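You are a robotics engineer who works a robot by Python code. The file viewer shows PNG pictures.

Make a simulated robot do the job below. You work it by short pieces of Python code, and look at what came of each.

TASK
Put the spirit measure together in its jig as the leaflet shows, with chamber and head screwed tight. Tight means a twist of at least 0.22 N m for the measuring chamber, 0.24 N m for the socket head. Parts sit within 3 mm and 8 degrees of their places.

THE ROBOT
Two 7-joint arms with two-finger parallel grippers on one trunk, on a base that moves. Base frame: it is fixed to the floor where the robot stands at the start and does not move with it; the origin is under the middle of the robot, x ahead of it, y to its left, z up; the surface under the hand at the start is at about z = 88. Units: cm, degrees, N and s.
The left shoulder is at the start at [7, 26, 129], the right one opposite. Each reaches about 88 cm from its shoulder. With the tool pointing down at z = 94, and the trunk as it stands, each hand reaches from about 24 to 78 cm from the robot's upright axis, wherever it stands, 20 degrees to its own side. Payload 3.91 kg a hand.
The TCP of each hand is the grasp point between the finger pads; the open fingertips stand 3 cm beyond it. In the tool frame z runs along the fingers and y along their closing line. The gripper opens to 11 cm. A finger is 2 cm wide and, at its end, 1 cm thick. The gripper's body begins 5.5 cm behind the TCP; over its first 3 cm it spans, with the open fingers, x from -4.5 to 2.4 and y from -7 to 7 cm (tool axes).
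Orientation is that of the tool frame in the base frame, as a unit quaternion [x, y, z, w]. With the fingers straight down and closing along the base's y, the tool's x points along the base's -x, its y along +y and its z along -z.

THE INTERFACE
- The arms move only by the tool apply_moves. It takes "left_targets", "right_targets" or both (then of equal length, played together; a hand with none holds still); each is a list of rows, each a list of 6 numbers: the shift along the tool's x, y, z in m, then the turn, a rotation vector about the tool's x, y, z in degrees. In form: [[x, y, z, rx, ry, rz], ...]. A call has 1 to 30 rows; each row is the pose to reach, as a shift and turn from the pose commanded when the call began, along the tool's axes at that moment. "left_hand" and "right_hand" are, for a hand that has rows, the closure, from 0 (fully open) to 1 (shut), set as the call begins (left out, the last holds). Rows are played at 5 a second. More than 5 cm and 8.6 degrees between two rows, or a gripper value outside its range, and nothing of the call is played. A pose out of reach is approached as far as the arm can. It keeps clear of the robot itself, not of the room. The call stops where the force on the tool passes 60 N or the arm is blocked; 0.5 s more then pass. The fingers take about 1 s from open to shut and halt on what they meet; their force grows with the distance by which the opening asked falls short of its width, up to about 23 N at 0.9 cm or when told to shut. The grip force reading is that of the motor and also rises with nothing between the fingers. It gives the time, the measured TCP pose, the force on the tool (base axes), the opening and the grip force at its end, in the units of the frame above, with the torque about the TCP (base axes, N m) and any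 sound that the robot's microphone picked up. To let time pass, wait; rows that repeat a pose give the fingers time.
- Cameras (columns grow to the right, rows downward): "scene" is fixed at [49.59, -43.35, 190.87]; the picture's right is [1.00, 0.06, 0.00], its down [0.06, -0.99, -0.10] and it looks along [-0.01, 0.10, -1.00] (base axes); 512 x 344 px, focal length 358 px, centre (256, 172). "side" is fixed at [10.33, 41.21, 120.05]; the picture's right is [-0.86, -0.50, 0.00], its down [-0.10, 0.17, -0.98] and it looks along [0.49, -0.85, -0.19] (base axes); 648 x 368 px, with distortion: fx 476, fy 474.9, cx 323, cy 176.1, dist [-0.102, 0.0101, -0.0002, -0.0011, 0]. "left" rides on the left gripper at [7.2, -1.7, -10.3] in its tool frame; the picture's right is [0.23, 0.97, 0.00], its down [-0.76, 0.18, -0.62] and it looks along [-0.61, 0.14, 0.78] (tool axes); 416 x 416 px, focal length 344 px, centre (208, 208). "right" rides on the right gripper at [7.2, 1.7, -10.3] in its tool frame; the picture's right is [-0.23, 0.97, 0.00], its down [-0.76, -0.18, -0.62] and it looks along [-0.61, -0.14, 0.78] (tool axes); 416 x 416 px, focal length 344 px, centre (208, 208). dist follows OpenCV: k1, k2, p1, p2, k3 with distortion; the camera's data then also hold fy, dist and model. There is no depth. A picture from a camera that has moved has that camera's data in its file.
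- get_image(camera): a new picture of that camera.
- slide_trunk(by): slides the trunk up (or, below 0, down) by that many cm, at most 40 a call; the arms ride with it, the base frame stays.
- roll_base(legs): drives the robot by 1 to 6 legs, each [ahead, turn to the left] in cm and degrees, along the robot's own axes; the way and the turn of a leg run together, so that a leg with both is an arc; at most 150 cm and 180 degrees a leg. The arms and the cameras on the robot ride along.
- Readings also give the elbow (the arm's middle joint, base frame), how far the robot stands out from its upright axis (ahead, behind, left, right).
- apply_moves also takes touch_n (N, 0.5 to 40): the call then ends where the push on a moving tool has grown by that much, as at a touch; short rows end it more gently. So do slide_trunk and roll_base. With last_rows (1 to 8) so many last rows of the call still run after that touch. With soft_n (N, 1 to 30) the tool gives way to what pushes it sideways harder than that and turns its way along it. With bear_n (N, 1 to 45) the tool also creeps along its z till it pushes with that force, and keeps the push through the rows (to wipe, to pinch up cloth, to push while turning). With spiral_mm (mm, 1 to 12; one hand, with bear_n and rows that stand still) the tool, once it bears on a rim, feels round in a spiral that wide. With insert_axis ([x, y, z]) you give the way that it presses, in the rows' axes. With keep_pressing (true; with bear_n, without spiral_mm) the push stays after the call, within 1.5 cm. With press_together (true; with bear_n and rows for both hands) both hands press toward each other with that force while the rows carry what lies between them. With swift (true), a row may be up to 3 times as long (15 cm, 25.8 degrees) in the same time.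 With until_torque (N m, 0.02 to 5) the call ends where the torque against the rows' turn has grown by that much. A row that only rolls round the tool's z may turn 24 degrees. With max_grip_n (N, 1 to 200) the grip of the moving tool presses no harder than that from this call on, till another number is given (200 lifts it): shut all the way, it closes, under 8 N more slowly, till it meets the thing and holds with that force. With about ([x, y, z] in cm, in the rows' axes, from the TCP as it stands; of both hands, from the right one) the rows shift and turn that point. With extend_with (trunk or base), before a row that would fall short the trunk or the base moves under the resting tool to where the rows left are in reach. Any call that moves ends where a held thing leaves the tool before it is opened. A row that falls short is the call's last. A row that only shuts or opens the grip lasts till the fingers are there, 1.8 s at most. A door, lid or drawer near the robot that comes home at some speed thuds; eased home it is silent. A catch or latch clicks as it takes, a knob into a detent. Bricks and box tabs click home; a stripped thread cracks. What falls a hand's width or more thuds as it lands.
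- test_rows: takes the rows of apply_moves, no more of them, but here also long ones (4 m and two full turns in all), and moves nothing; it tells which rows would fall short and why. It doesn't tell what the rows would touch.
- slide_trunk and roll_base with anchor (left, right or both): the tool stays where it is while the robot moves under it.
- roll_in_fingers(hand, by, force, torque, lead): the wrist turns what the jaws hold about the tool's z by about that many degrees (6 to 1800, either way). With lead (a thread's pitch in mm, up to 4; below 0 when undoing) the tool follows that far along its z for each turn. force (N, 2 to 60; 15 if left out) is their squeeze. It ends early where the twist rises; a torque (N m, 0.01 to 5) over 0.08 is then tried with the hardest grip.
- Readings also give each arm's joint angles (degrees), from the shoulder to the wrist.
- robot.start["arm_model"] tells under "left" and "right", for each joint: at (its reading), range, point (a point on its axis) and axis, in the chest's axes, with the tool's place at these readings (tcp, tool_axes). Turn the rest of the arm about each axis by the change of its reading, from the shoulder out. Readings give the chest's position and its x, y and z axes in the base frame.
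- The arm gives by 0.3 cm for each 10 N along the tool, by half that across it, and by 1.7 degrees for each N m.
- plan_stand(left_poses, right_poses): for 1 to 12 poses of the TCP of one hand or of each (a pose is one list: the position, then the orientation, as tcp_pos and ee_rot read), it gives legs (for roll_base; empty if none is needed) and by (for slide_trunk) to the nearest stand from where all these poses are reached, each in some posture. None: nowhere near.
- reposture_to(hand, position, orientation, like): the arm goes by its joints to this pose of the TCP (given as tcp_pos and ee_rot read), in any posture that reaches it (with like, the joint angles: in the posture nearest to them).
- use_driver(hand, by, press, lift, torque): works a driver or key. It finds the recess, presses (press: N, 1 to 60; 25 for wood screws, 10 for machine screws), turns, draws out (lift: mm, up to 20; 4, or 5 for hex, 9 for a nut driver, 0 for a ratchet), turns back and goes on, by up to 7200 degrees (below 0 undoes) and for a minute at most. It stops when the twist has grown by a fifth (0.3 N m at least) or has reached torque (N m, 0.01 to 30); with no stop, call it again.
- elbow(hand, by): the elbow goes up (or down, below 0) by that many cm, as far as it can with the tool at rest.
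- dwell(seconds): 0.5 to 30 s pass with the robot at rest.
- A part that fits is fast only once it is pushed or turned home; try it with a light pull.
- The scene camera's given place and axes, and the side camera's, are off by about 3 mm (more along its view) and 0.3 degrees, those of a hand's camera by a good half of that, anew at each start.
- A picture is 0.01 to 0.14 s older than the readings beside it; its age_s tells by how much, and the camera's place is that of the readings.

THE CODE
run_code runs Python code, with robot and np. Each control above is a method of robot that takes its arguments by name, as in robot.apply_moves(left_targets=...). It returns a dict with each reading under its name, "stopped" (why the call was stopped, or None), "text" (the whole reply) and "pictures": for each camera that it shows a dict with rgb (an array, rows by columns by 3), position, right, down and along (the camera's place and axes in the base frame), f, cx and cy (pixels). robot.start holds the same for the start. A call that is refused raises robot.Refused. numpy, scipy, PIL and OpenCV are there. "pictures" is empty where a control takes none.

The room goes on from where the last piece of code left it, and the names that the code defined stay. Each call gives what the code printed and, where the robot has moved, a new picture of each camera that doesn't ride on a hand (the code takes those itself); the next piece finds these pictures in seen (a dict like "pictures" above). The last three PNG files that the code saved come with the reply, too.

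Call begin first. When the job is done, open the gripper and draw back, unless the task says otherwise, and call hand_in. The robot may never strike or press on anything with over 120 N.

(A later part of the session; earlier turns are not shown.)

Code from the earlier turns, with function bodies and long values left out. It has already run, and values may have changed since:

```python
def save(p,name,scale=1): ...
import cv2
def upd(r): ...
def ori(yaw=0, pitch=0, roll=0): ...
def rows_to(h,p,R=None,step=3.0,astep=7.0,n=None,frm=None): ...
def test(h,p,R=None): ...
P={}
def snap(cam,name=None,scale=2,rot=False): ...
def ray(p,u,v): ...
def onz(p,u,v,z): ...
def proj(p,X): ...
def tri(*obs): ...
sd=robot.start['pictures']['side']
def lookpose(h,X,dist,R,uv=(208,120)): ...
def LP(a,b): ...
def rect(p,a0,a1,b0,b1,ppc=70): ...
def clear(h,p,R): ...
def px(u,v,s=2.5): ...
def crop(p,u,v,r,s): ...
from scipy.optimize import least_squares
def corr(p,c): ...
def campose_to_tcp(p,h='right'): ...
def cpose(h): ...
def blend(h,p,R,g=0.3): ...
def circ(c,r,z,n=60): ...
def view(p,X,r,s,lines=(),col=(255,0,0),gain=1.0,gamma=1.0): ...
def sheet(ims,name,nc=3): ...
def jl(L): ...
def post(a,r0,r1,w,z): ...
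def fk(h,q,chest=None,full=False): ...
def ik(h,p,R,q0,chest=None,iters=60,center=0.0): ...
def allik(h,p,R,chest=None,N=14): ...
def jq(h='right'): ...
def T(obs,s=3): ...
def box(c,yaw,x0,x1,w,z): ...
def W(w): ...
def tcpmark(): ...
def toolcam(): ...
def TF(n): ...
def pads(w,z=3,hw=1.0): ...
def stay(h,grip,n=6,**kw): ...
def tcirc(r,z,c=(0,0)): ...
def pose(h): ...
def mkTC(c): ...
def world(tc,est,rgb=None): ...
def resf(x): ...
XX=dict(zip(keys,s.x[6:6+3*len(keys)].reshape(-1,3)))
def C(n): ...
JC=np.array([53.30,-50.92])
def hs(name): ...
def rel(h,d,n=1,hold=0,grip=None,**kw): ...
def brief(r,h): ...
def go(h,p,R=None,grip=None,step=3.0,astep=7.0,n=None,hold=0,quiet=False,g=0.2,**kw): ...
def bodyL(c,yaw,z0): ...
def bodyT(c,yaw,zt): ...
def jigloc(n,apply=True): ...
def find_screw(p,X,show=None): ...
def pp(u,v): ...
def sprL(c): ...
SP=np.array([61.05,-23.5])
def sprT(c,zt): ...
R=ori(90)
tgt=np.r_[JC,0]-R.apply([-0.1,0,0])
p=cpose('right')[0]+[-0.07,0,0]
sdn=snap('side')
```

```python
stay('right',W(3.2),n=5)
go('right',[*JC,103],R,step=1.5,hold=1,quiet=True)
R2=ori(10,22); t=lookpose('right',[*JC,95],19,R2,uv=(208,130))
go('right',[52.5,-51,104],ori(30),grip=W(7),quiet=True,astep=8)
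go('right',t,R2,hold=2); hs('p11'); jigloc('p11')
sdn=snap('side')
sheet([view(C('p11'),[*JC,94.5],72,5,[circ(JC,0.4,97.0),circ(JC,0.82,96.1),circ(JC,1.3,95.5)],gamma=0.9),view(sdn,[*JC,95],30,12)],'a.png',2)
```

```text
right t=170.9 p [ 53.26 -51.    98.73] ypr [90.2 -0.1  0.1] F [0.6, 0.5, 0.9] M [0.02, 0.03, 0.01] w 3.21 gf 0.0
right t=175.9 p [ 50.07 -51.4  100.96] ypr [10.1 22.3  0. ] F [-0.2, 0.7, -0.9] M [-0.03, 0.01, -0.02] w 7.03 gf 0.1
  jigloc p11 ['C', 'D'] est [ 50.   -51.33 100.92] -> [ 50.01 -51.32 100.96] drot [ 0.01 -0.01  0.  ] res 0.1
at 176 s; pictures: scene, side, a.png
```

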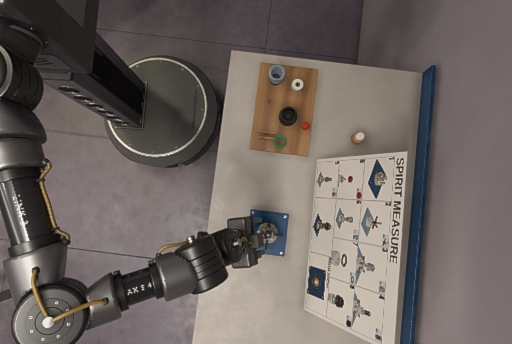

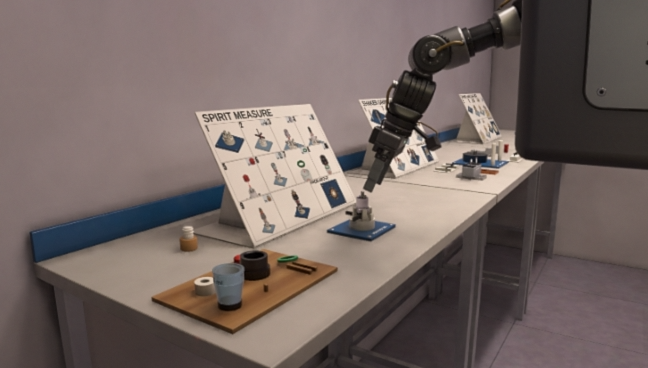

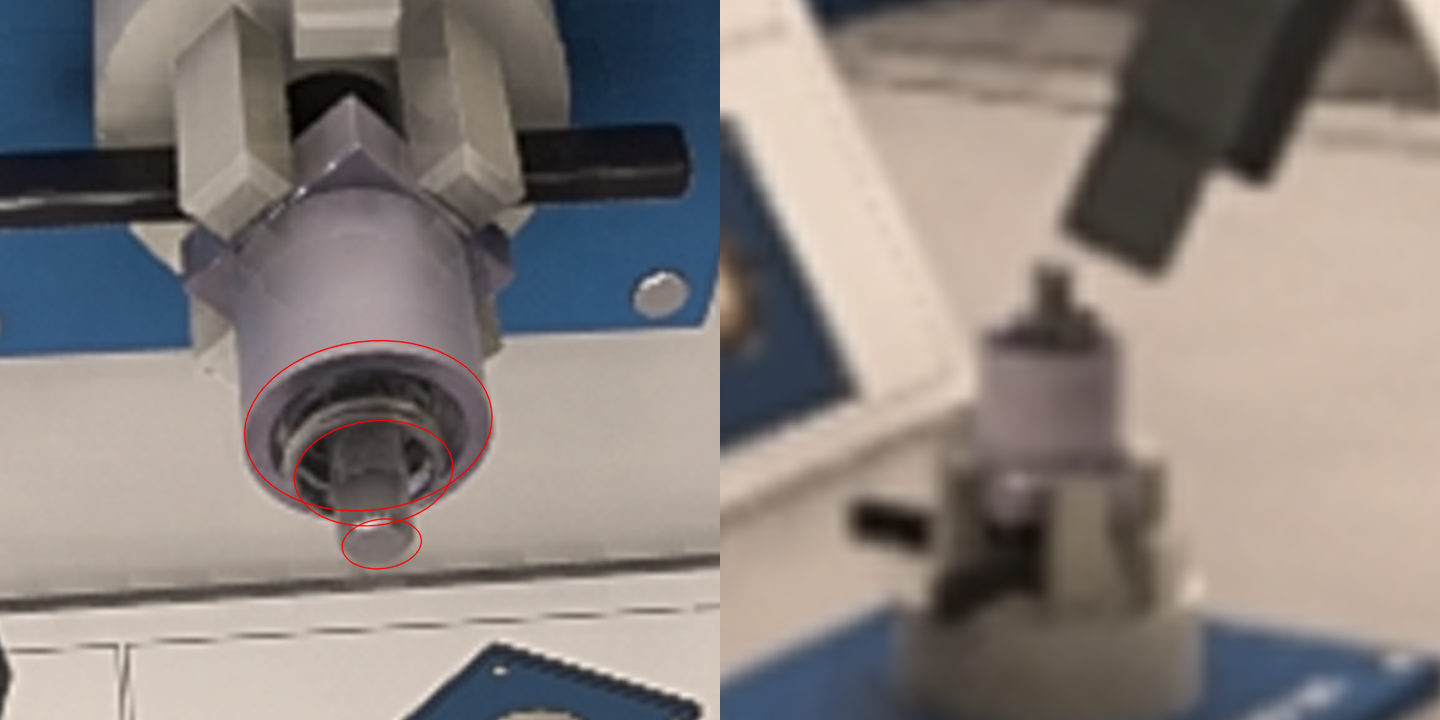

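```python
go('right',[51,-50,105],ori(10,10),quiet=True)
CP=np.array([62.5,-19.97]); R=ori(2)
go('right',[*CP,103],R,quiet=True,grip=W(3.8)); 
go('right',[*CP,96.5],R,hold=3); jq(); hs('c0')
def capL(c,z0=88.83): return [circ(c,1.05,z0),circ(c,1.05,z0+1.2),circ(c,0.68,z0+1.45)]
sheet([view(C(n),[*CP,89.5],r_,260/r_,capL(CP),gamma=0.9) for n,r_ in(('p2',40),('p5',40),('c0',65))],'a.png',3)
```

```text
right t=181.5 p [ 62.65 -19.91  96.52] ypr [1.8 0.1 0.1] F [0.4, 0.2, -0.2] M [0.02, -0.02, -0.01] w 4.0 gf 0.2
   q [87.3, 13.8, -115.2, 61.6, -65.5, 9.6, 138.6] chest z 135.01
at 182 s; pictures: scene, side, a.png
```

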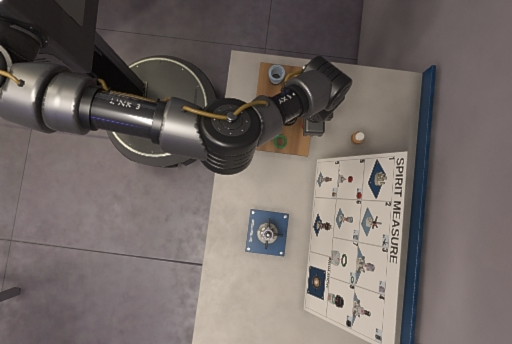

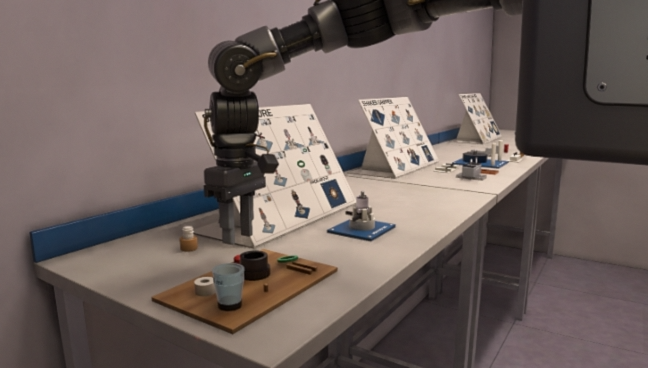

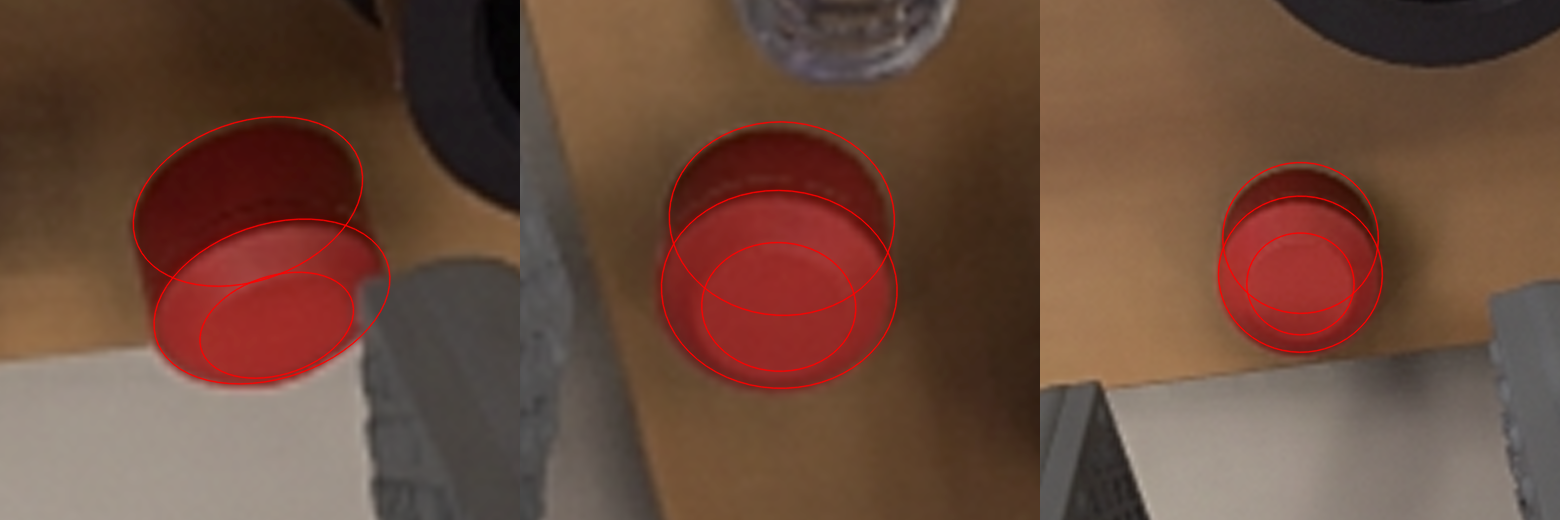

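```python
CP=np.array([62.52,-19.97])
go('right',[*CP,92.1],R,step=0.8,hold=2,touch_n=3)
hs('c1')
stay('right',1.0,n=6,max_grip_n=20)
hs('c2')
rel('right',[0,0,6],n=5,hold=1)
hs('c3')
print([P[n]['est'][0] for n in('c1','c2')])
def capT(c,zb): return [tcirc(1.03,zb,c),tcirc(1.03,zb-1.15,c),tcirc(0.66,zb-1.42,c)]
sheet([view(TF(n),[0,0,2.5],60,4.3,capT((0,0),3.27),gamma=0.9) for n in('c1','c2','c3')],'a.png')
```

```text
right t=184.3 p [ 62.49 -19.99  92.01] ypr [2.4 0.1 0.2] F [0.0, -0.4, 0.5] M [0.01, 0.02, 0.04] w 3.92 gf 0.0
right t=186.3 p [ 62.49 -19.98  92.04] ypr [ 1.9 -0.1  0.1] F [0.2, -0.2, 1.2] M [-0.03, -0.01, -0.01] w 2.04 gf 18.0
right t=187.7 p [ 62.53 -20.04  98.15] ypr [1.8 0.  0.1] F [0.8, -0.5, -0.7] M [0.05, -0.01, 0.01] w 2.04 gf 18.2
[array([ 62.5  , -19.966,  92.071]), array([ 62.52 , -19.936,  92.112])]
at 188 s; pictures: scene, side, a.png
```

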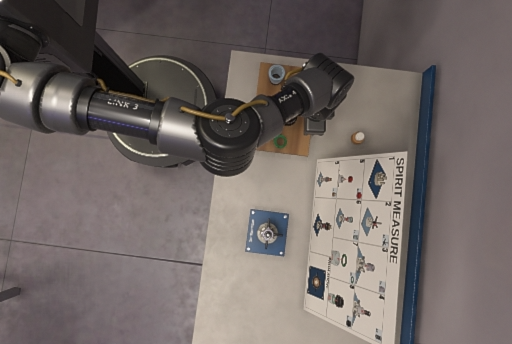

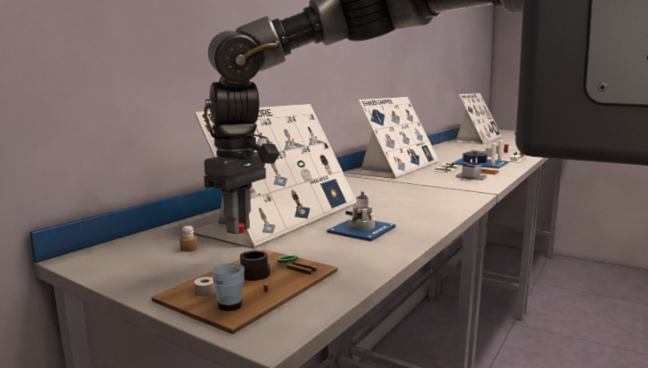

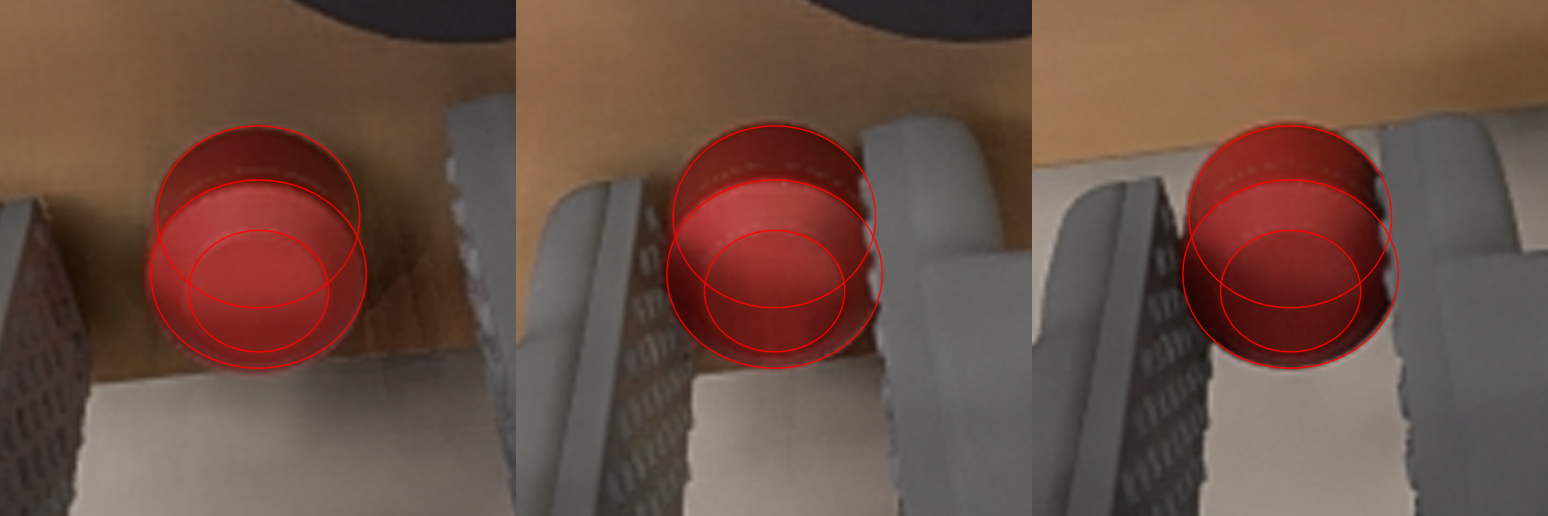

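```python
def align(name,tgt,z,R,tol=0.04,it=3):
    for i in range(it):
        hs(name); e=jigloc(name)
        if e is None: e=P[name]['est'][0]
        d=np.r_[tgt[:2]-e[:2],0]
        print('   err',np.round(-d[:2],2))
        if np.linalg.norm(d)<tol or i==it-1: break
        p=cpose('right')[0]+d*0.8; go('right',p,R,n=1,hold=3,g=0,quiet=True)
    return e
go('right',[*CP,104],ori(2),quiet=True)
R=ori(100); tgt=np.r_[JC,0]-R.apply([0.0,-0.02,0])
go('right',tgt+[0,0,104],R,quiet=True,step=2.5,astep=8)
go('right',tgt+[0,0,100.8],R,step=0.8,hold=3)
align('c4',tgt,100.8,R)
sdn=snap('side')
sheet([view(C('c4'),[*JC,97],90,4,[circ(JC,0.4,97.0),circ(JC,1.03,97.5)],gamma=0.9),view(sdn,[*JC,96],36,10)],'a.png',2)
```

```text
right t=193.6 p [ 53.34 -50.85 100.98] ypr [100.    0.2  -0. ] F [0.2, -0.6, -0.4] M [0.0, -0.01, 0.0] w 2.04 gf 18.4
  jigloc c4 ['C'] est [ 53.33 -50.91 100.99] -> [ 53.34 -50.99 100.95] drot [-0.03  0.   -0.01] res 0.16
   err [ 0.06 -0.07]
  jigloc c4 ['C'] est [ 53.26 -50.8  100.87] -> [ 53.28 -50.87 100.83] drot [-0.03 -0.   -0.01] res 0.14
   err [-0.    0.05]
  jigloc c4 ['C'] est [ 53.32 -50.96 100.87] -> [ 53.27 -50.97 100.85] drot [-0.01  0.02  0.  ] res 0.08
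   err [-0.01 -0.05]
at 195 s; pictures: scene, side, a.png
```

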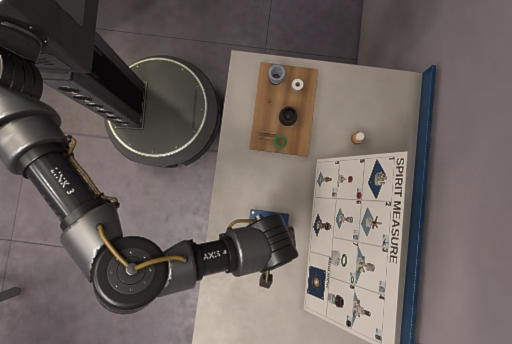

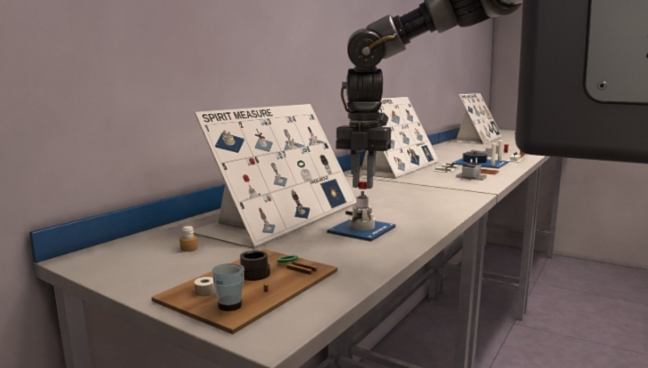

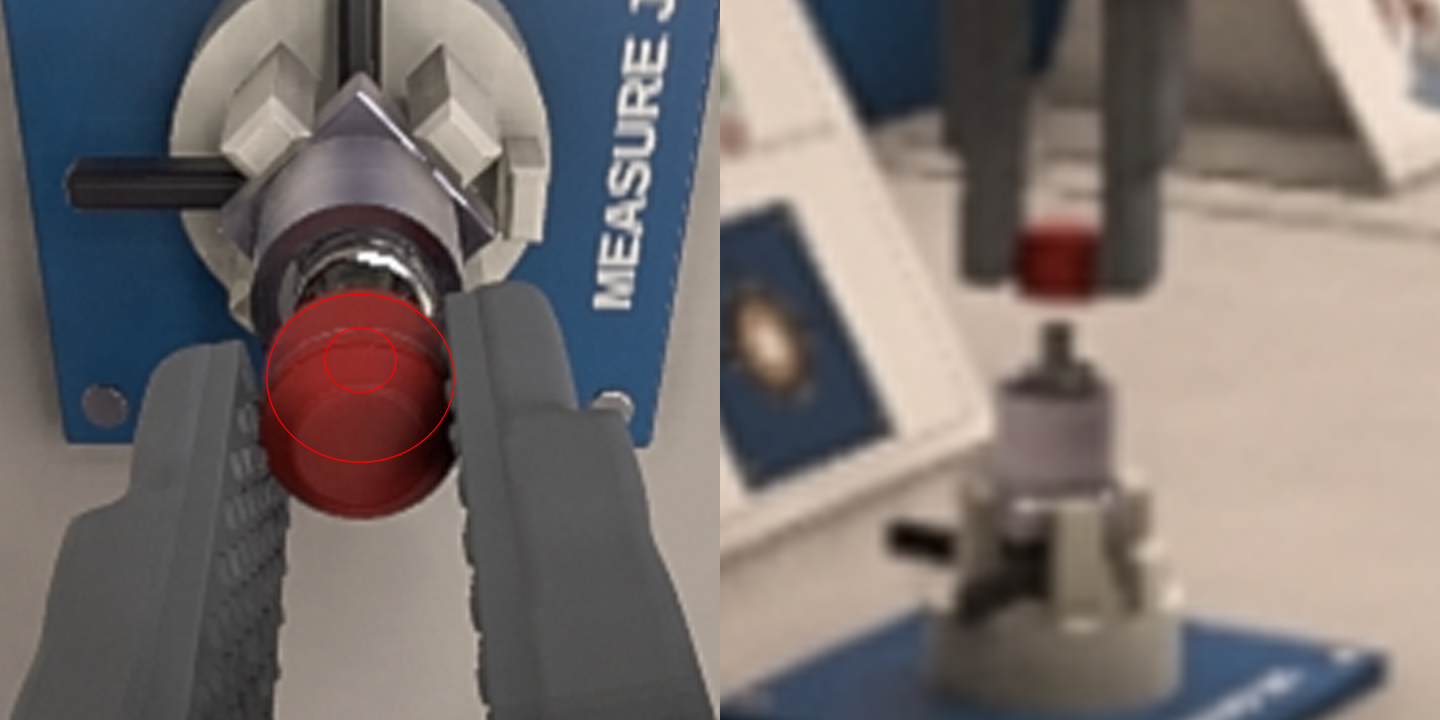

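```python
p=cpose('right')[0]+[0,0.02,0]
r=go('right',[p[0],p[1],98.8],R,step=0.1,touch_n=3,g=0)
hs('c5'); jigloc('c5'); sdn=snap('side')
sheet([view(C('c5'),[*JC,96.5],90,4,[],gamma=0.9),view(sdn,[*JC,96],36,10)],'a.png',2)
```

```text
right t=199.5 p [ 53.29 -50.95  99.39] ypr [100.    0.2  -0.1] F [0.2, 1.3, 1.7] M [-0.01, 0.0, -0.01] w 2.04 gf 17.7
    heard: snap | stopped in row 18 (right hand): the force on the tool changed by as much as was asked; the commanded pose now lies on the row's line, as far along as the tool got
  jigloc c5 ['C'] est [ 53.22 -50.88  99.36] -> [ 53.26 -50.88  99.37] drot [ 0.   -0.01 -0.01] res 0.07
at 200 s; pictures: scene, side, a.png
```

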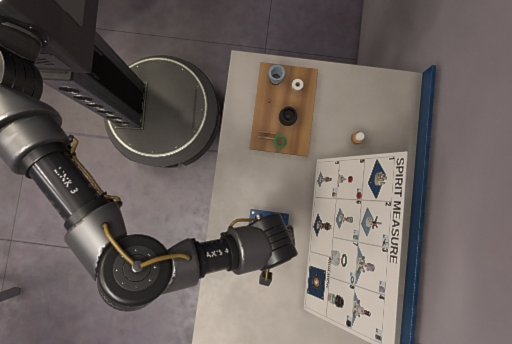

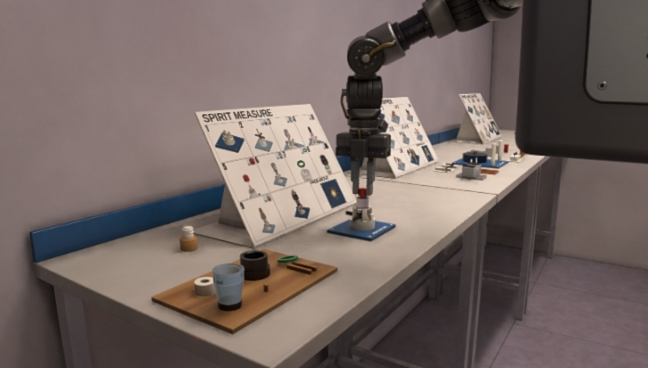

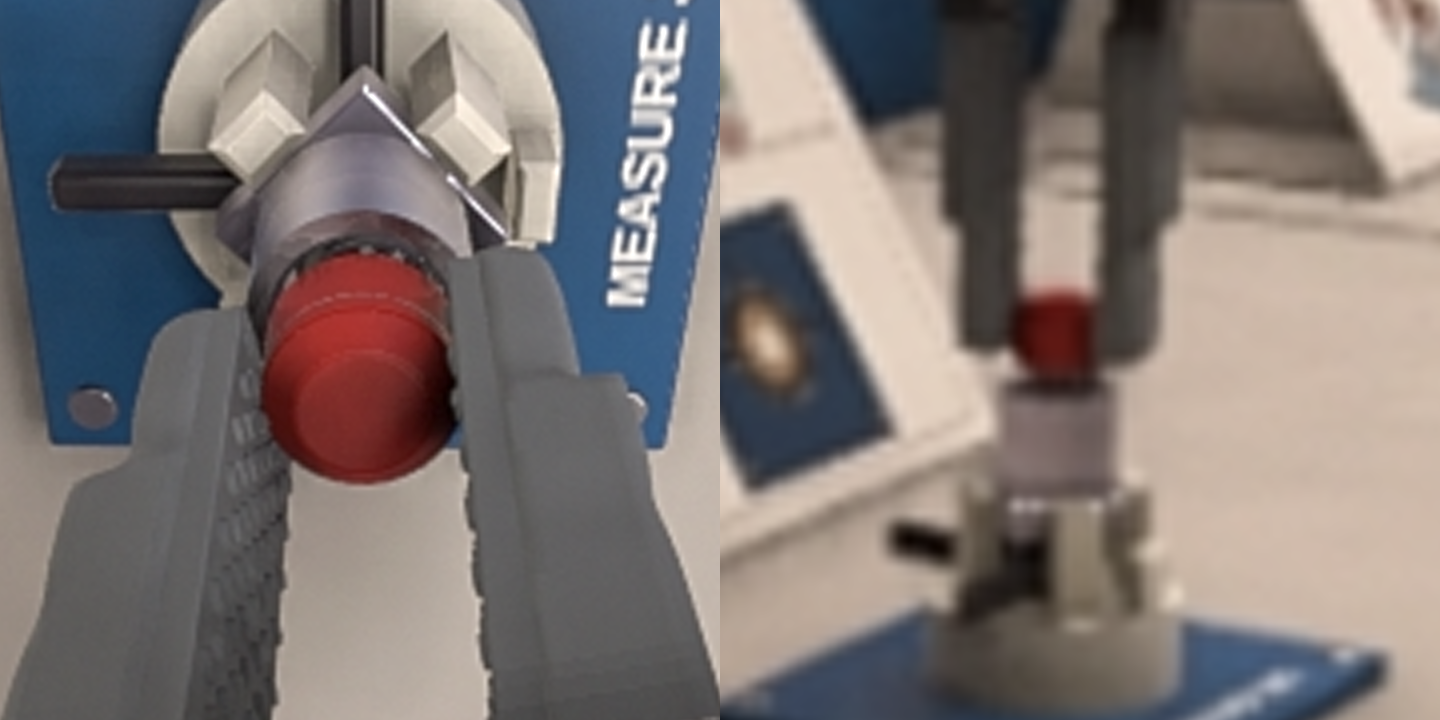

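```python
for i in range(3): r=rel('right',[0,0,-0.12],n=1,hold=4,g=0)
hs('c6'); jigloc('c6')
```

```text
right t=200.6 p [ 53.29 -50.93  99.39] ypr [100.    0.2  -0. ] F [-0.3, 0.0, 3.4] M [0.02, -0.01, 0.01] w 2.04 gf 17.8
right t=201.7 p [ 53.29 -50.94  99.39] ypr [100.    0.2  -0. ] F [-0.6, 1.3, 6.6] M [0.01, 0.03, -0.01] w 2.04 gf 18.2
right t=202.8 p [ 53.29 -50.92  99.39] ypr [100.   -0.   -0.2] F [-0.3, -0.8, 8.9] M [-0.07, 0.06, 0.02] w 2.04 gf 17.7
  jigloc c6 ['C'] est [ 53.26 -50.86  99.42] -> [ 53.24 -50.87  99.4 ] drot [-0.01  0.01  0.  ] res 0.03
at 203 s; pictures: scene, side
```

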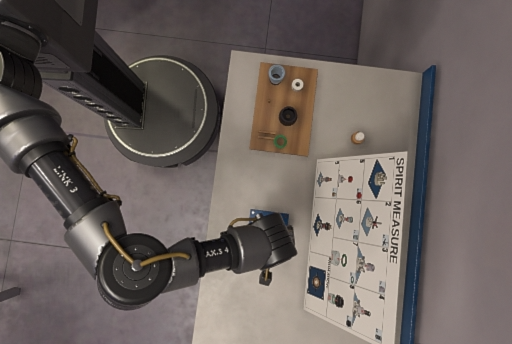

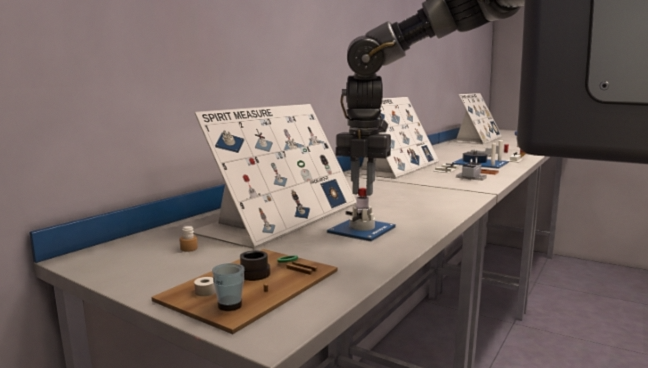

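```python
r=rel('right',[0,0,-0.2],n=2,hold=4,g=0)
p=cpose('right')[0]
go('right',[p[0],p[1],99.4],R,n=3,hold=2,g=0); hs('c7')
go('right',[p[0],p[1],99.7],R,n=3,hold=3,g=0,touch_n=4); hs('c8'); s1=snap('side')
go('right',[p[0],p[1],99.25],R,n=4,hold=3,g=0); hs('c9'); s2=snap('side')
sheet([view(TF('c7'),[0,0,5],75,4),view(TF('c8'),[0,0,5],75,4)],'a.png',2)
sheet([view(s2,[*JC,94],25,12),view(s1,[*JC,94],25,12)],'b.png',2)
```

```text
right t=204.1 p [ 53.3  -50.92  99.38] ypr [100.   -0.   -0.2] F [-1.0, -1.5, 12.8] M [0.01, 0.05, 0.0] w 2.04 gf 18.4
right t=205.2 p [ 53.29 -50.93  99.39] ypr [100.    0.2  -0. ] F [-0.3, -0.2, 0.0] M [0.01, -0.02, 0.04] w 2.04 gf 18.2
right t=206.6 p [ 53.24 -50.87  99.6 ] ypr [100.    0.2  -0. ] F [-0.1, -0.5, 0.2] M [0.03, 0.0, 0.01] w 2.04 gf 17.9
right t=208.1 p [ 53.13 -50.8   99.43] ypr [100.    0.2  -0. ] F [-0.1, -0.2, 2.4] M [-0.02, -0.01, 0.0] w 2.04 gf 17.8
at 208 s; pictures: scene, side, a.png, b.png
```

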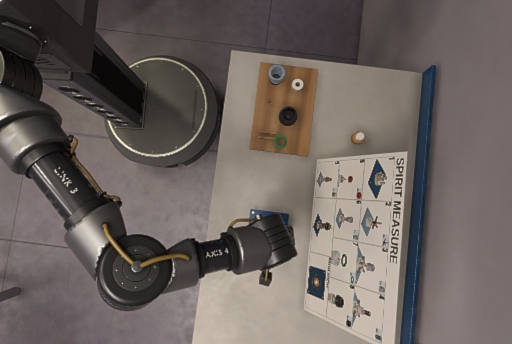

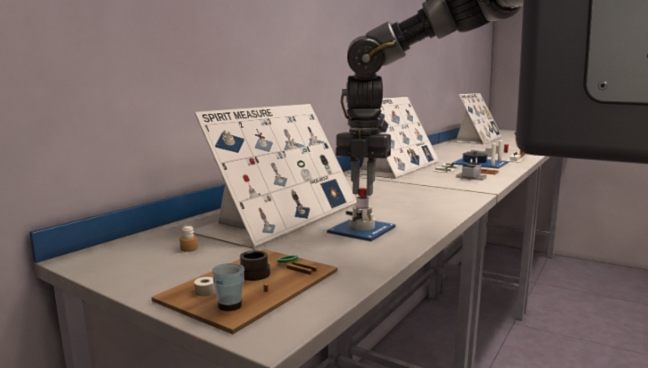

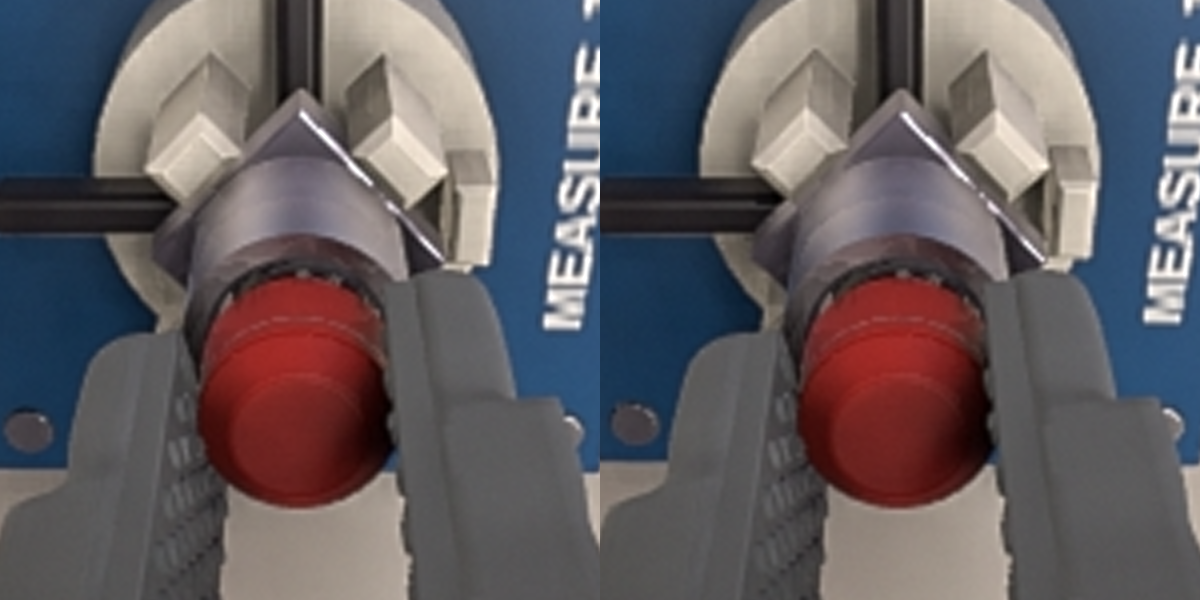

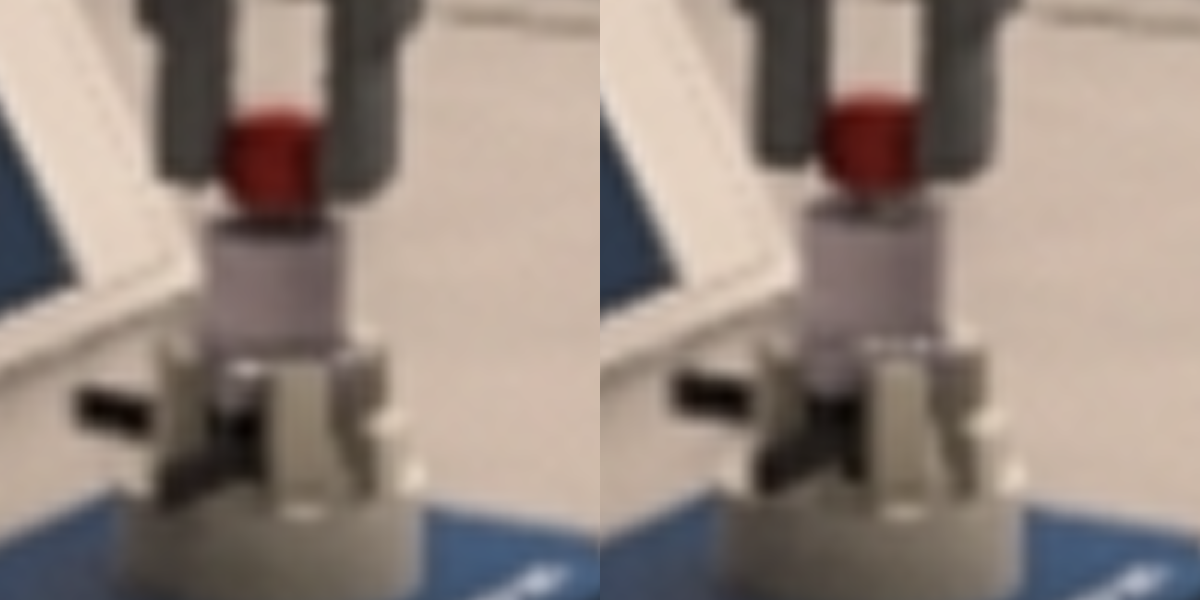

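```python
stay('right',W(3.6),n=5)
go('right',[*JC,105],R,step=1.5,hold=1,quiet=True); hs('c10'); jigloc('c10')
CH=XX['chamber'][:2]
for nm,yaw,pit in [('h0',100,25),('h1',190,0)]:
    R2=ori(yaw,pit); t=lookpose('right',[*CH,92],22,R2,uv=(208,125)); print(t)
    if nm=='h0': go('right',[t[0],t[1]-3,106],ori(100),quiet=True,grip=W(7))
    go('right',t,R2,hold=2,astep=8); hs(nm); jq()
def chL(c,z0=88.83): return [circ(c,2.28,z0+5.4),circ(c,2.0,z0+5.4),circ(c,2.25,z0+3.7),circ(c,1.68,z0),circ(c,1.68,z0+0.7)]
sheet([view(C(n),[*CH,91.6],70,5.5,chL(CH),gamma=1.0) for n in('h0','h1')],'a.png',2)
```

```text
right t=209.5 p [ 53.27 -50.94  99.15] ypr [100.    0.2  -0. ] F [-0.3, 0.9, -0.4] M [0.0, -0.01, 0.0] w 3.62 gf 0.0
  jigloc c10 ['C'] est [ 53.35 -50.91 104.94] -> [ 53.33 -50.89 104.94] drot [0.01 0.01 0.01] res 0.04
[ 53.819 -12.253  99.96 ]
right t=215.6 p [ 53.78 -12.25  99.77] ypr [100.1  24.9   0. ] F [-0.2, 0.6, 0.0] M [-0.03, 0.01, 0.01] w 7.02 gf 0.0
   q [86.0, 27.4, -106.9, 89.9, -51.3, 11.6, 53.8] chest z 135.26
[ 55.087  -6.582 101.645]
right t=218.7 p [ 55.11  -6.54 101.61] ypr [-169.7   -0.    -0.1] F [0.8, 0.1, 0.5] M [0.0, 0.04, -0.03] w 7.02 gf 0.1
   q [100.4, 1.3, -126.7, 83.3, -54.6, 14.3, -17.0] chest z 135.24
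at 219 s; pictures: scene, side, a.png
```

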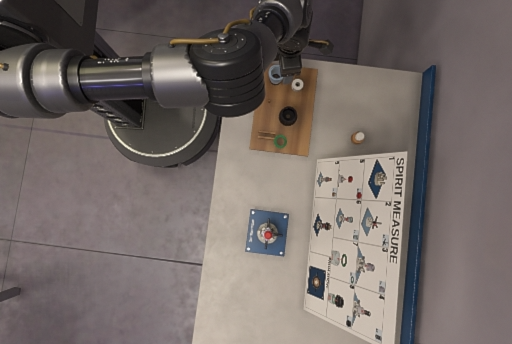

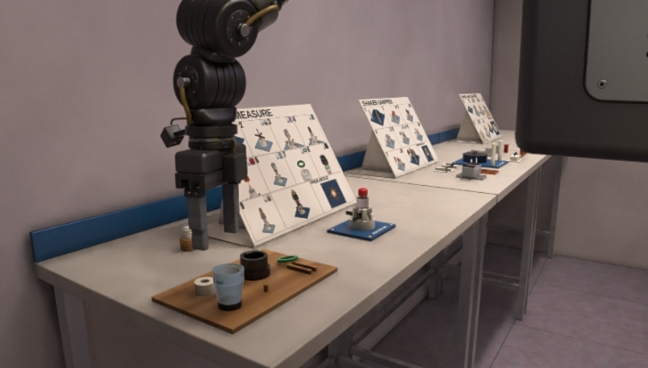

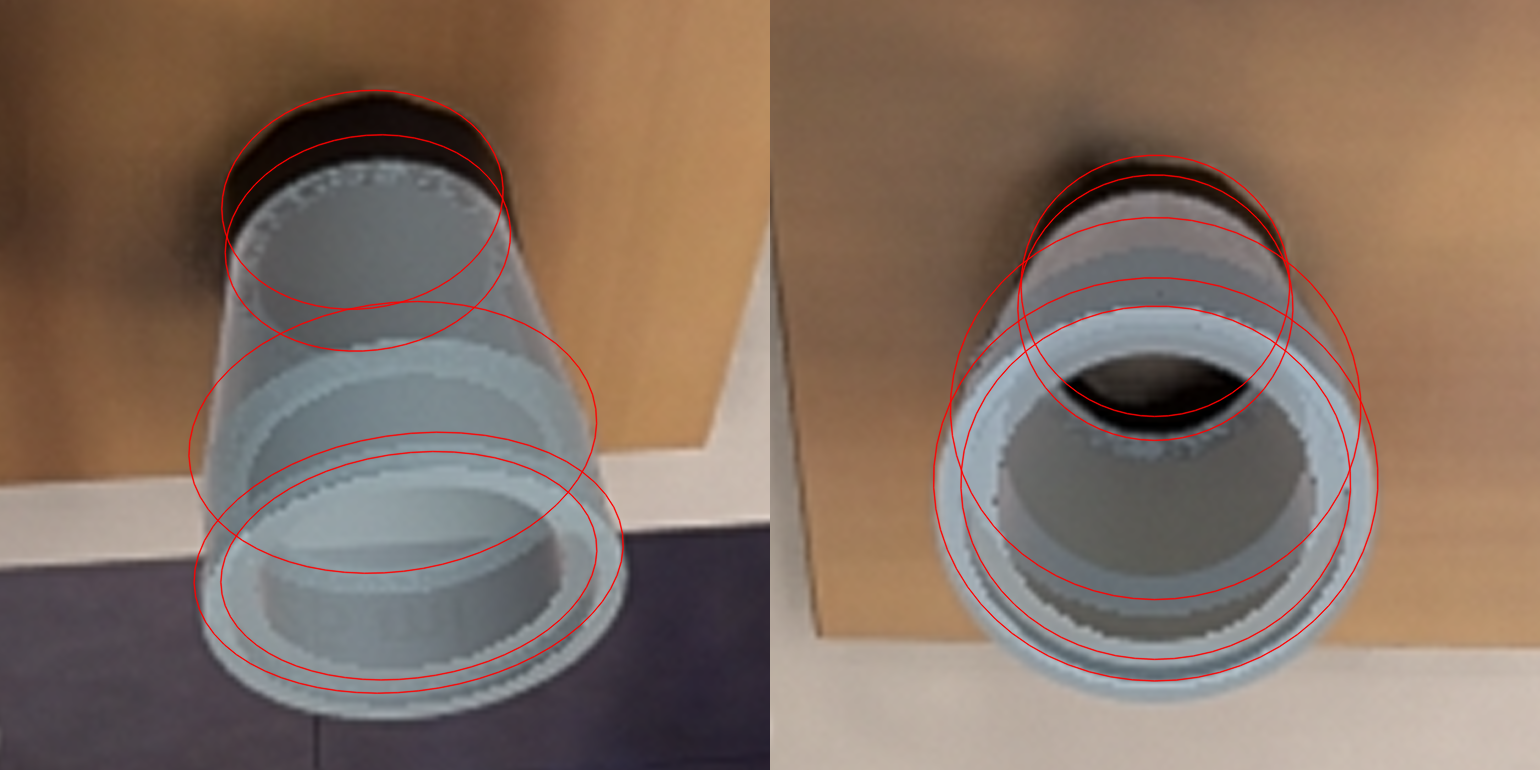

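```python
def vpts(p,X,r,s,pts,off=(0,0)):
    u,v=proj(p,X)[0]; return [(p,u-r+(a-off[0])/s,v-r+(b-off[1])/s) for a,b in pts]
def fitcirc(obs,x0,fix={}):
    def f(x):
        x=x.copy()
        for i,v in fix.items(): x[i]=v
        return np.r_[[np.linalg.norm(onz(p,u,v,x[2])[:2]-x[:2])-x[3] for p,u,v in obs],(x-x0)*1e-3]
    s=least_squares(f,np.array(x0,float)); x=s.x
    for i,v in fix.items(): x[i]=v
    return x,np.round(np.abs(s.fun).max(),3)
X=[*CH,91.6]
o=vpts(C('h0'),X,70,5.5,[(202,600),(230,668),(300,708),(385,719),(480,707),(570,663),(627,580)])+vpts(C('h1'),X,70,5.5,[(935,490),(960,590),(1030,668),(1155,703),(1280,668),(1350,590),(1376,490)],(770,0))
print(fitcirc(o,[*CH,94.5,2.2]))
o=vpts(C('h0'),X,70,5.5,[(222,215),(260,140),(375,93),(470,125),(503,190)])+vpts(C('h1'),X,70,5.5,[(1025,255),(1080,180),(1155,157),(1230,180),(1283,255)],(770,0))
print(fitcirc(o,[*CH,88.83,1.7],{2:88.83}))
def chL(c,z0=88.83): return [circ(c,2.2,z0+5.8),circ(c,1.95,z0+5.8),circ(c,1.65,z0)]
sheet([view(C(n),[*CH,91.6],70,3.7,chL(CH),gamma=1.0) for n in('h0','h1','t2','t3','t4')]+[view(sd,[*CH,91.6],35,7.4,chL(CH))],'a.png',3)
```

```text
(array([53.157, -6.524, 94.627,  2.237]), np.float64(0.035))
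(array([53.185, -6.5  , 88.83 ,  1.663]), np.float64(0.044))
at 219 s; pictures: a.png
```

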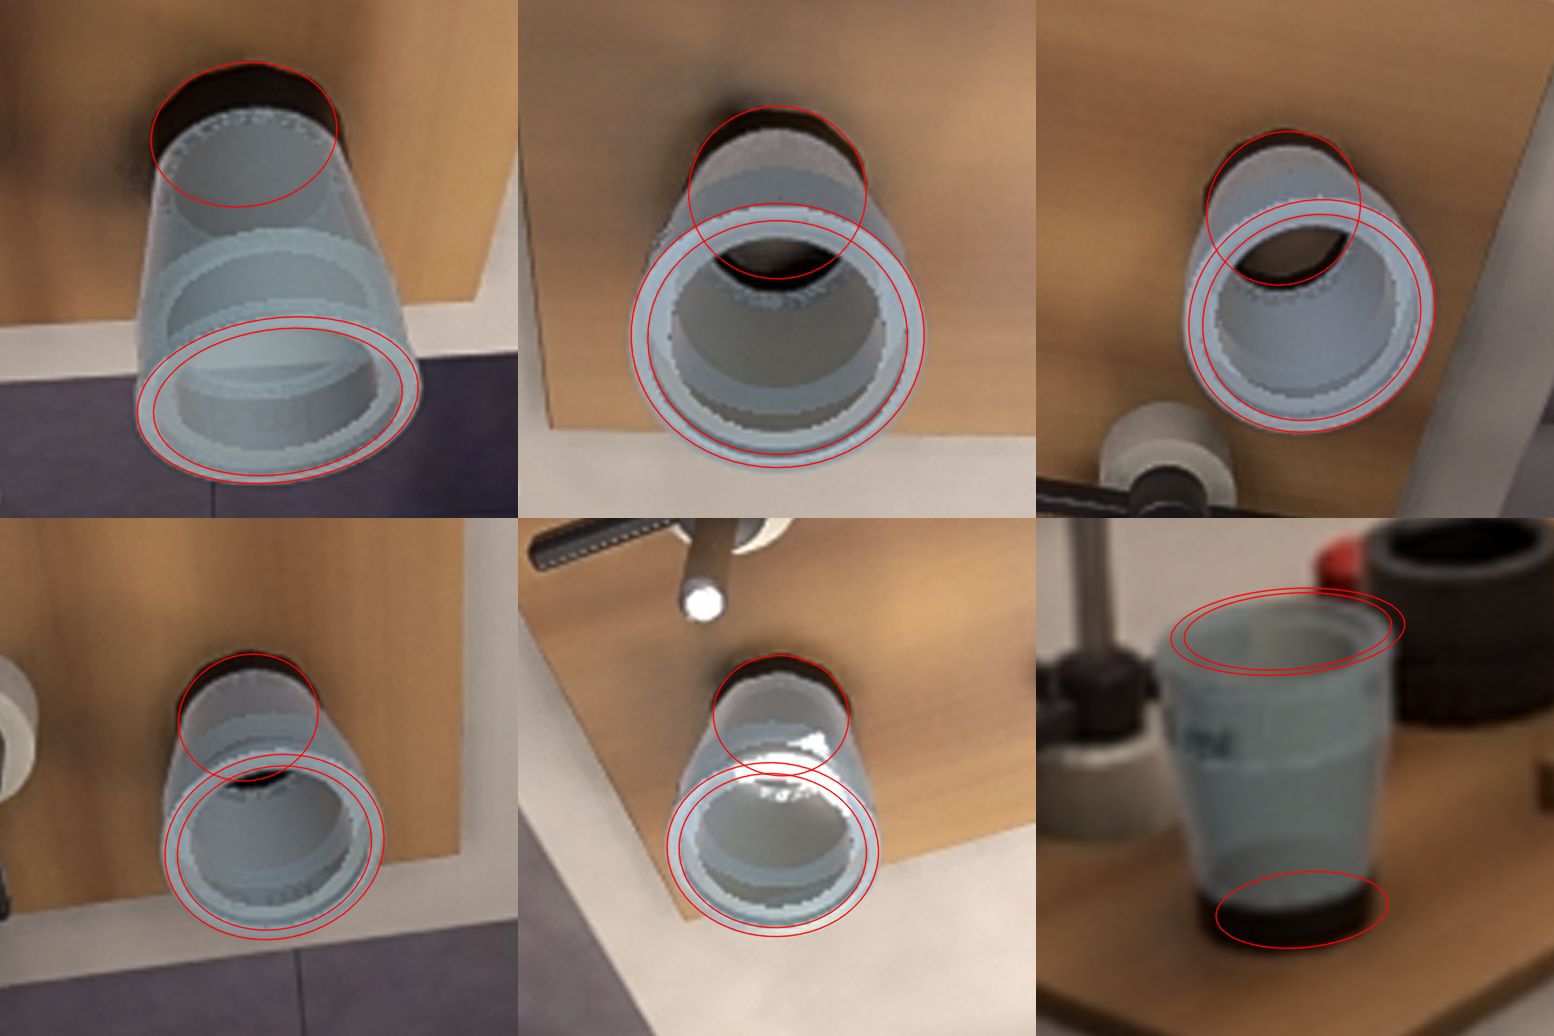

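```python
CH=np.array([53.17,-6.51]); R=ori(190)
go('right',[*CH,100],R,grip=W(6.5),hold=1,quiet=True)
go('right',[*CH,95.5],R,step=1.0,hold=2,touch_n=3)
hs('h2')
stay('right',1.0,n=6,max_grip_n=20)
hs('h3')
rel('right',[0,0,5],n=5,hold=1)
hs('h4')
print([P[n]['est'][0] for n in('h2','h3')])
def chT(c,zt): return [tcirc(2.23,zt,c),tcirc(1.95,zt,c),tcirc(1.66,zt+5.8,c)]
sheet([view(TF(n),[0,0,2.5],100,2.6,chT((0,0),0.87)) for n in('h2','h3','h4')],'a.png')
```

```text
right t=221.9 p [53.19 -6.43 95.43] ypr [-169.7   -0.    -0.1] F [0.3, 0.3, 0.4] M [-0.01, 0.01, -0.01] w 6.51 gf 0.0
right t=224.1 p [53.17 -6.43 95.41] ypr [-170.     0.1   -0. ] F [-0.2, -0.5, -0.1] M [-0.04, 0.0, 0.01] w 4.34 gf 17.8
right t=225.5 p [ 53.21  -6.45 100.42] ypr [-170.     0.1   -0.1] F [0.3, 0.7, -0.4] M [-0.03, 0.02, -0.03] w 4.34 gf 17.8
[array([53.281, -6.389, 95.396]), array([53.195, -6.421, 95.451])]
at 226 s; pictures: scene, side, a.png
```

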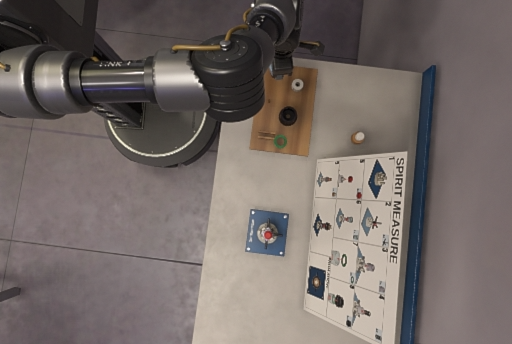

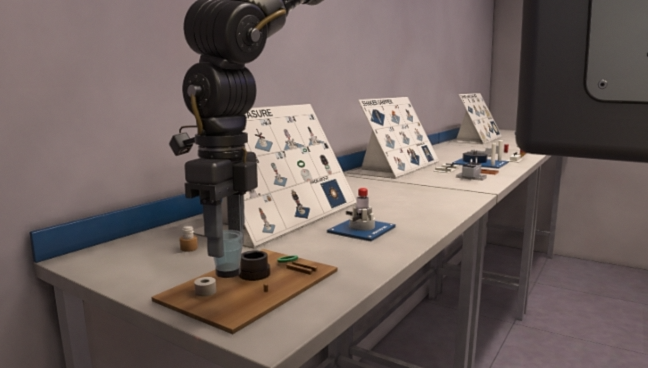

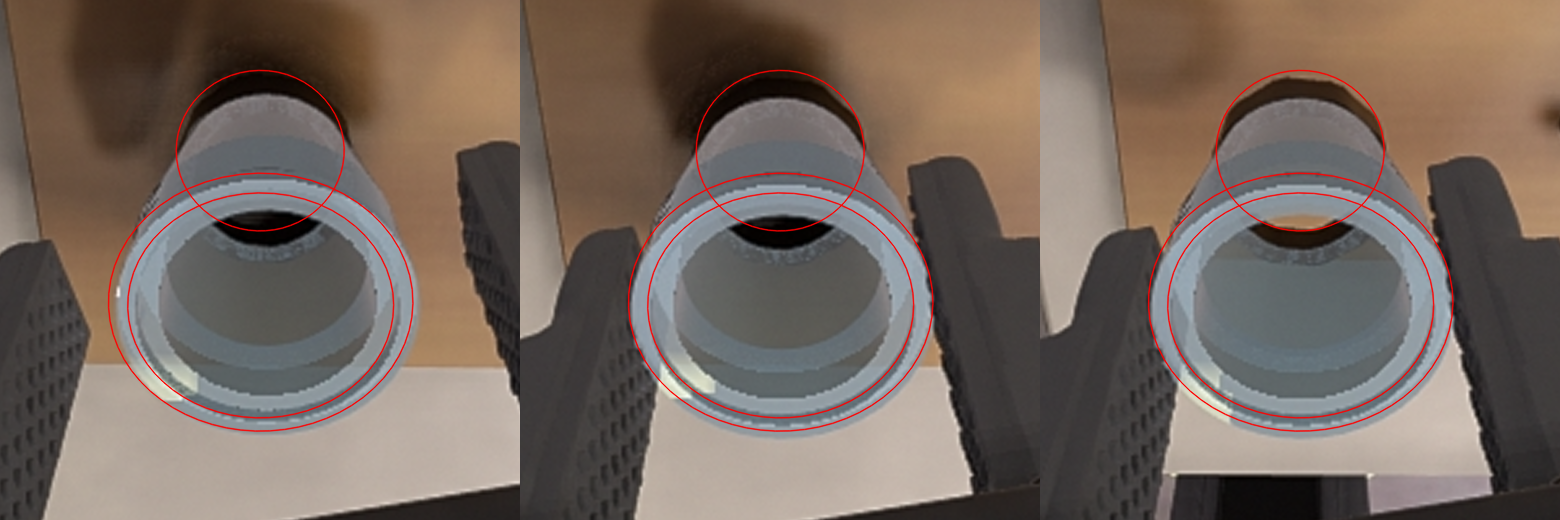

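```python
def edgefit(p,c,z,r,a0=0,a1=360,n=48,rng=0.25,show=None,fixr=False):
    # fit a horizontal circle to the strongest radial colour edges near a guess
    img=cv2.GaussianBlur(p['rgb'].astype(np.float32),(0,0),0.6); c=np.array(c,float); pts=[]
    for a in np.radians(np.linspace(a0,a1,n,endpoint=False)):
        rr=np.linspace(r-rng,r+rng,41); X=np.c_[c[0]+rr*np.cos(a),c[1]+rr*np.sin(a),np.full(41,z)]
        uv=proj(p,X).astype(np.float32); v=cv2.remap(img,uv[None,:,0],uv[None,:,1],cv2.INTER_LINEAR)[0]
        g=np.linalg.norm(v[4:]-v[:-4],axis=1); i=np.argmax(g)
        if g[i]>4 and 0<i<len(g)-1: pts.append(X[i+2,:2])
    pts=np.array(pts)
    s=least_squares(lambda x:np.r_[np.linalg.norm(pts-x[:2],axis=1)-x[2],(x[2]-r)*(100 if fixr else 0.01)],np.r_[c,r],loss='cauchy',f_scale=0.03)
    return s.x,len(pts),np.round(np.median(np.abs(s.fun)),3)
print(edgefit(TF('h4'),(-0.1,0),0.8,2.23,rng=0.15))
print(edgefit(TF('h4'),(-0.1,0),6.6,1.66,a0=-70,a1=70,rng=0.2,fixr=True))
go('right',[*CH,108],ori(190),quiet=True)
OFF=np.array([-0.11,0.02,0])
R=ori(280); tgt=np.r_[JC,0]-R.apply(OFF)
test('right',tgt+[0,0,108],R)
```

```text
(array([-0.119, -0.008,  2.217]), 47, np.float64(0.01))
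(array([-0.113, -0.007,  1.66 ]), 47, np.float64(0.022))
every row is in reach
at 227 s; pictures: scene, side
```

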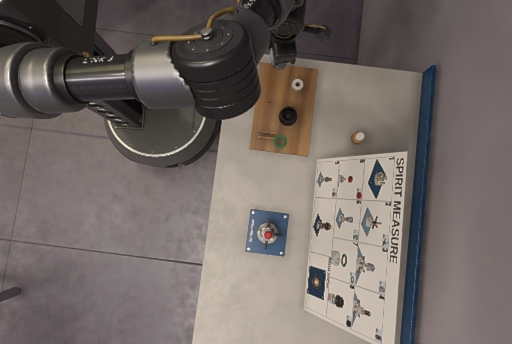

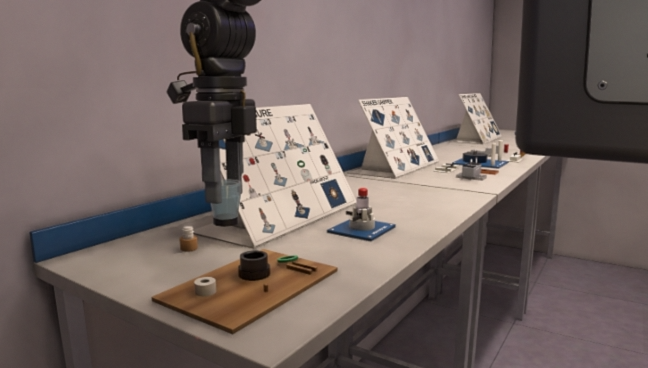

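```python
OFF=np.array([-0.115,-0.005,0])
R=ori(235); tgt=np.r_[JC,0]-R.apply(OFF)
go('right',tgt+[0,0,108],R,quiet=True,step=2.5)
go('right',tgt+[0,0,104.8],R,step=1.0,hold=3); jq()
align('h5',tgt,104.8,R,tol=0.08,it=2)
p=cpose('right')[0]
go('right',[p[0],p[1],102.6],R,step=0.3,hold=2,touch_n=2.5,g=0)
align('h6',tgt,102.6,R,tol=0.05,it=3)
sdn=snap('side')
sheet([view(C('h6'),[*JC,98],120,3,[circ(JC,1.66,96.0)]),view(sdn,[*JC,97],36,10)],'a.png',2)
```

```text
right t=232.3 p [ 53.23 -50.95 104.93] ypr [-125.3   -0.     0.2] F [0.9, -0.8, 0.2] M [-0.01, -0.03, -0.01] w 4.34 gf 18.0
   q [105.7, 53.2, -127.4, 81.9, -66.8, 12.5, -116.4] chest z 134.79
  jigloc h5 ['B', 'D'] est [ 53.19 -50.9  104.93] -> [ 53.26 -50.86 104.96] drot [ 0.02 -0.03  0.01] res 0.18
   err [-0.11 -0.03]
  jigloc h5 ['B', 'D'] est [ 53.34 -50.82 104.85] -> [ 53.39 -50.84 104.88] drot [-0.01 -0.03  0.01] res 0.21
   err [ 0.02 -0.01]
right t=235.4 p [ 53.44 -50.77 102.81] ypr [-124.9   -0.     0. ] F [0.2, 0.0, -0.5] M [-0.02, -0.02, -0.03] w 4.34 gf 17.6
  jigloc h6 ['B', 'D'] est [ 53.46 -50.74 102.77] -> [ 53.44 -50.72 102.77] drot [ 0.01  0.01 -0.  ] res 0.04
   err [0.07 0.1 ]
  jigloc h6 ['B', 'D'] est [ 53.33 -50.9  102.63] -> [ 53.35 -50.84 102.69] drot [ 0.03 -0.    0.02] res 0.25
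   err [-0.02 -0.01]
at 236 s; pictures: scene, side, a.png
```

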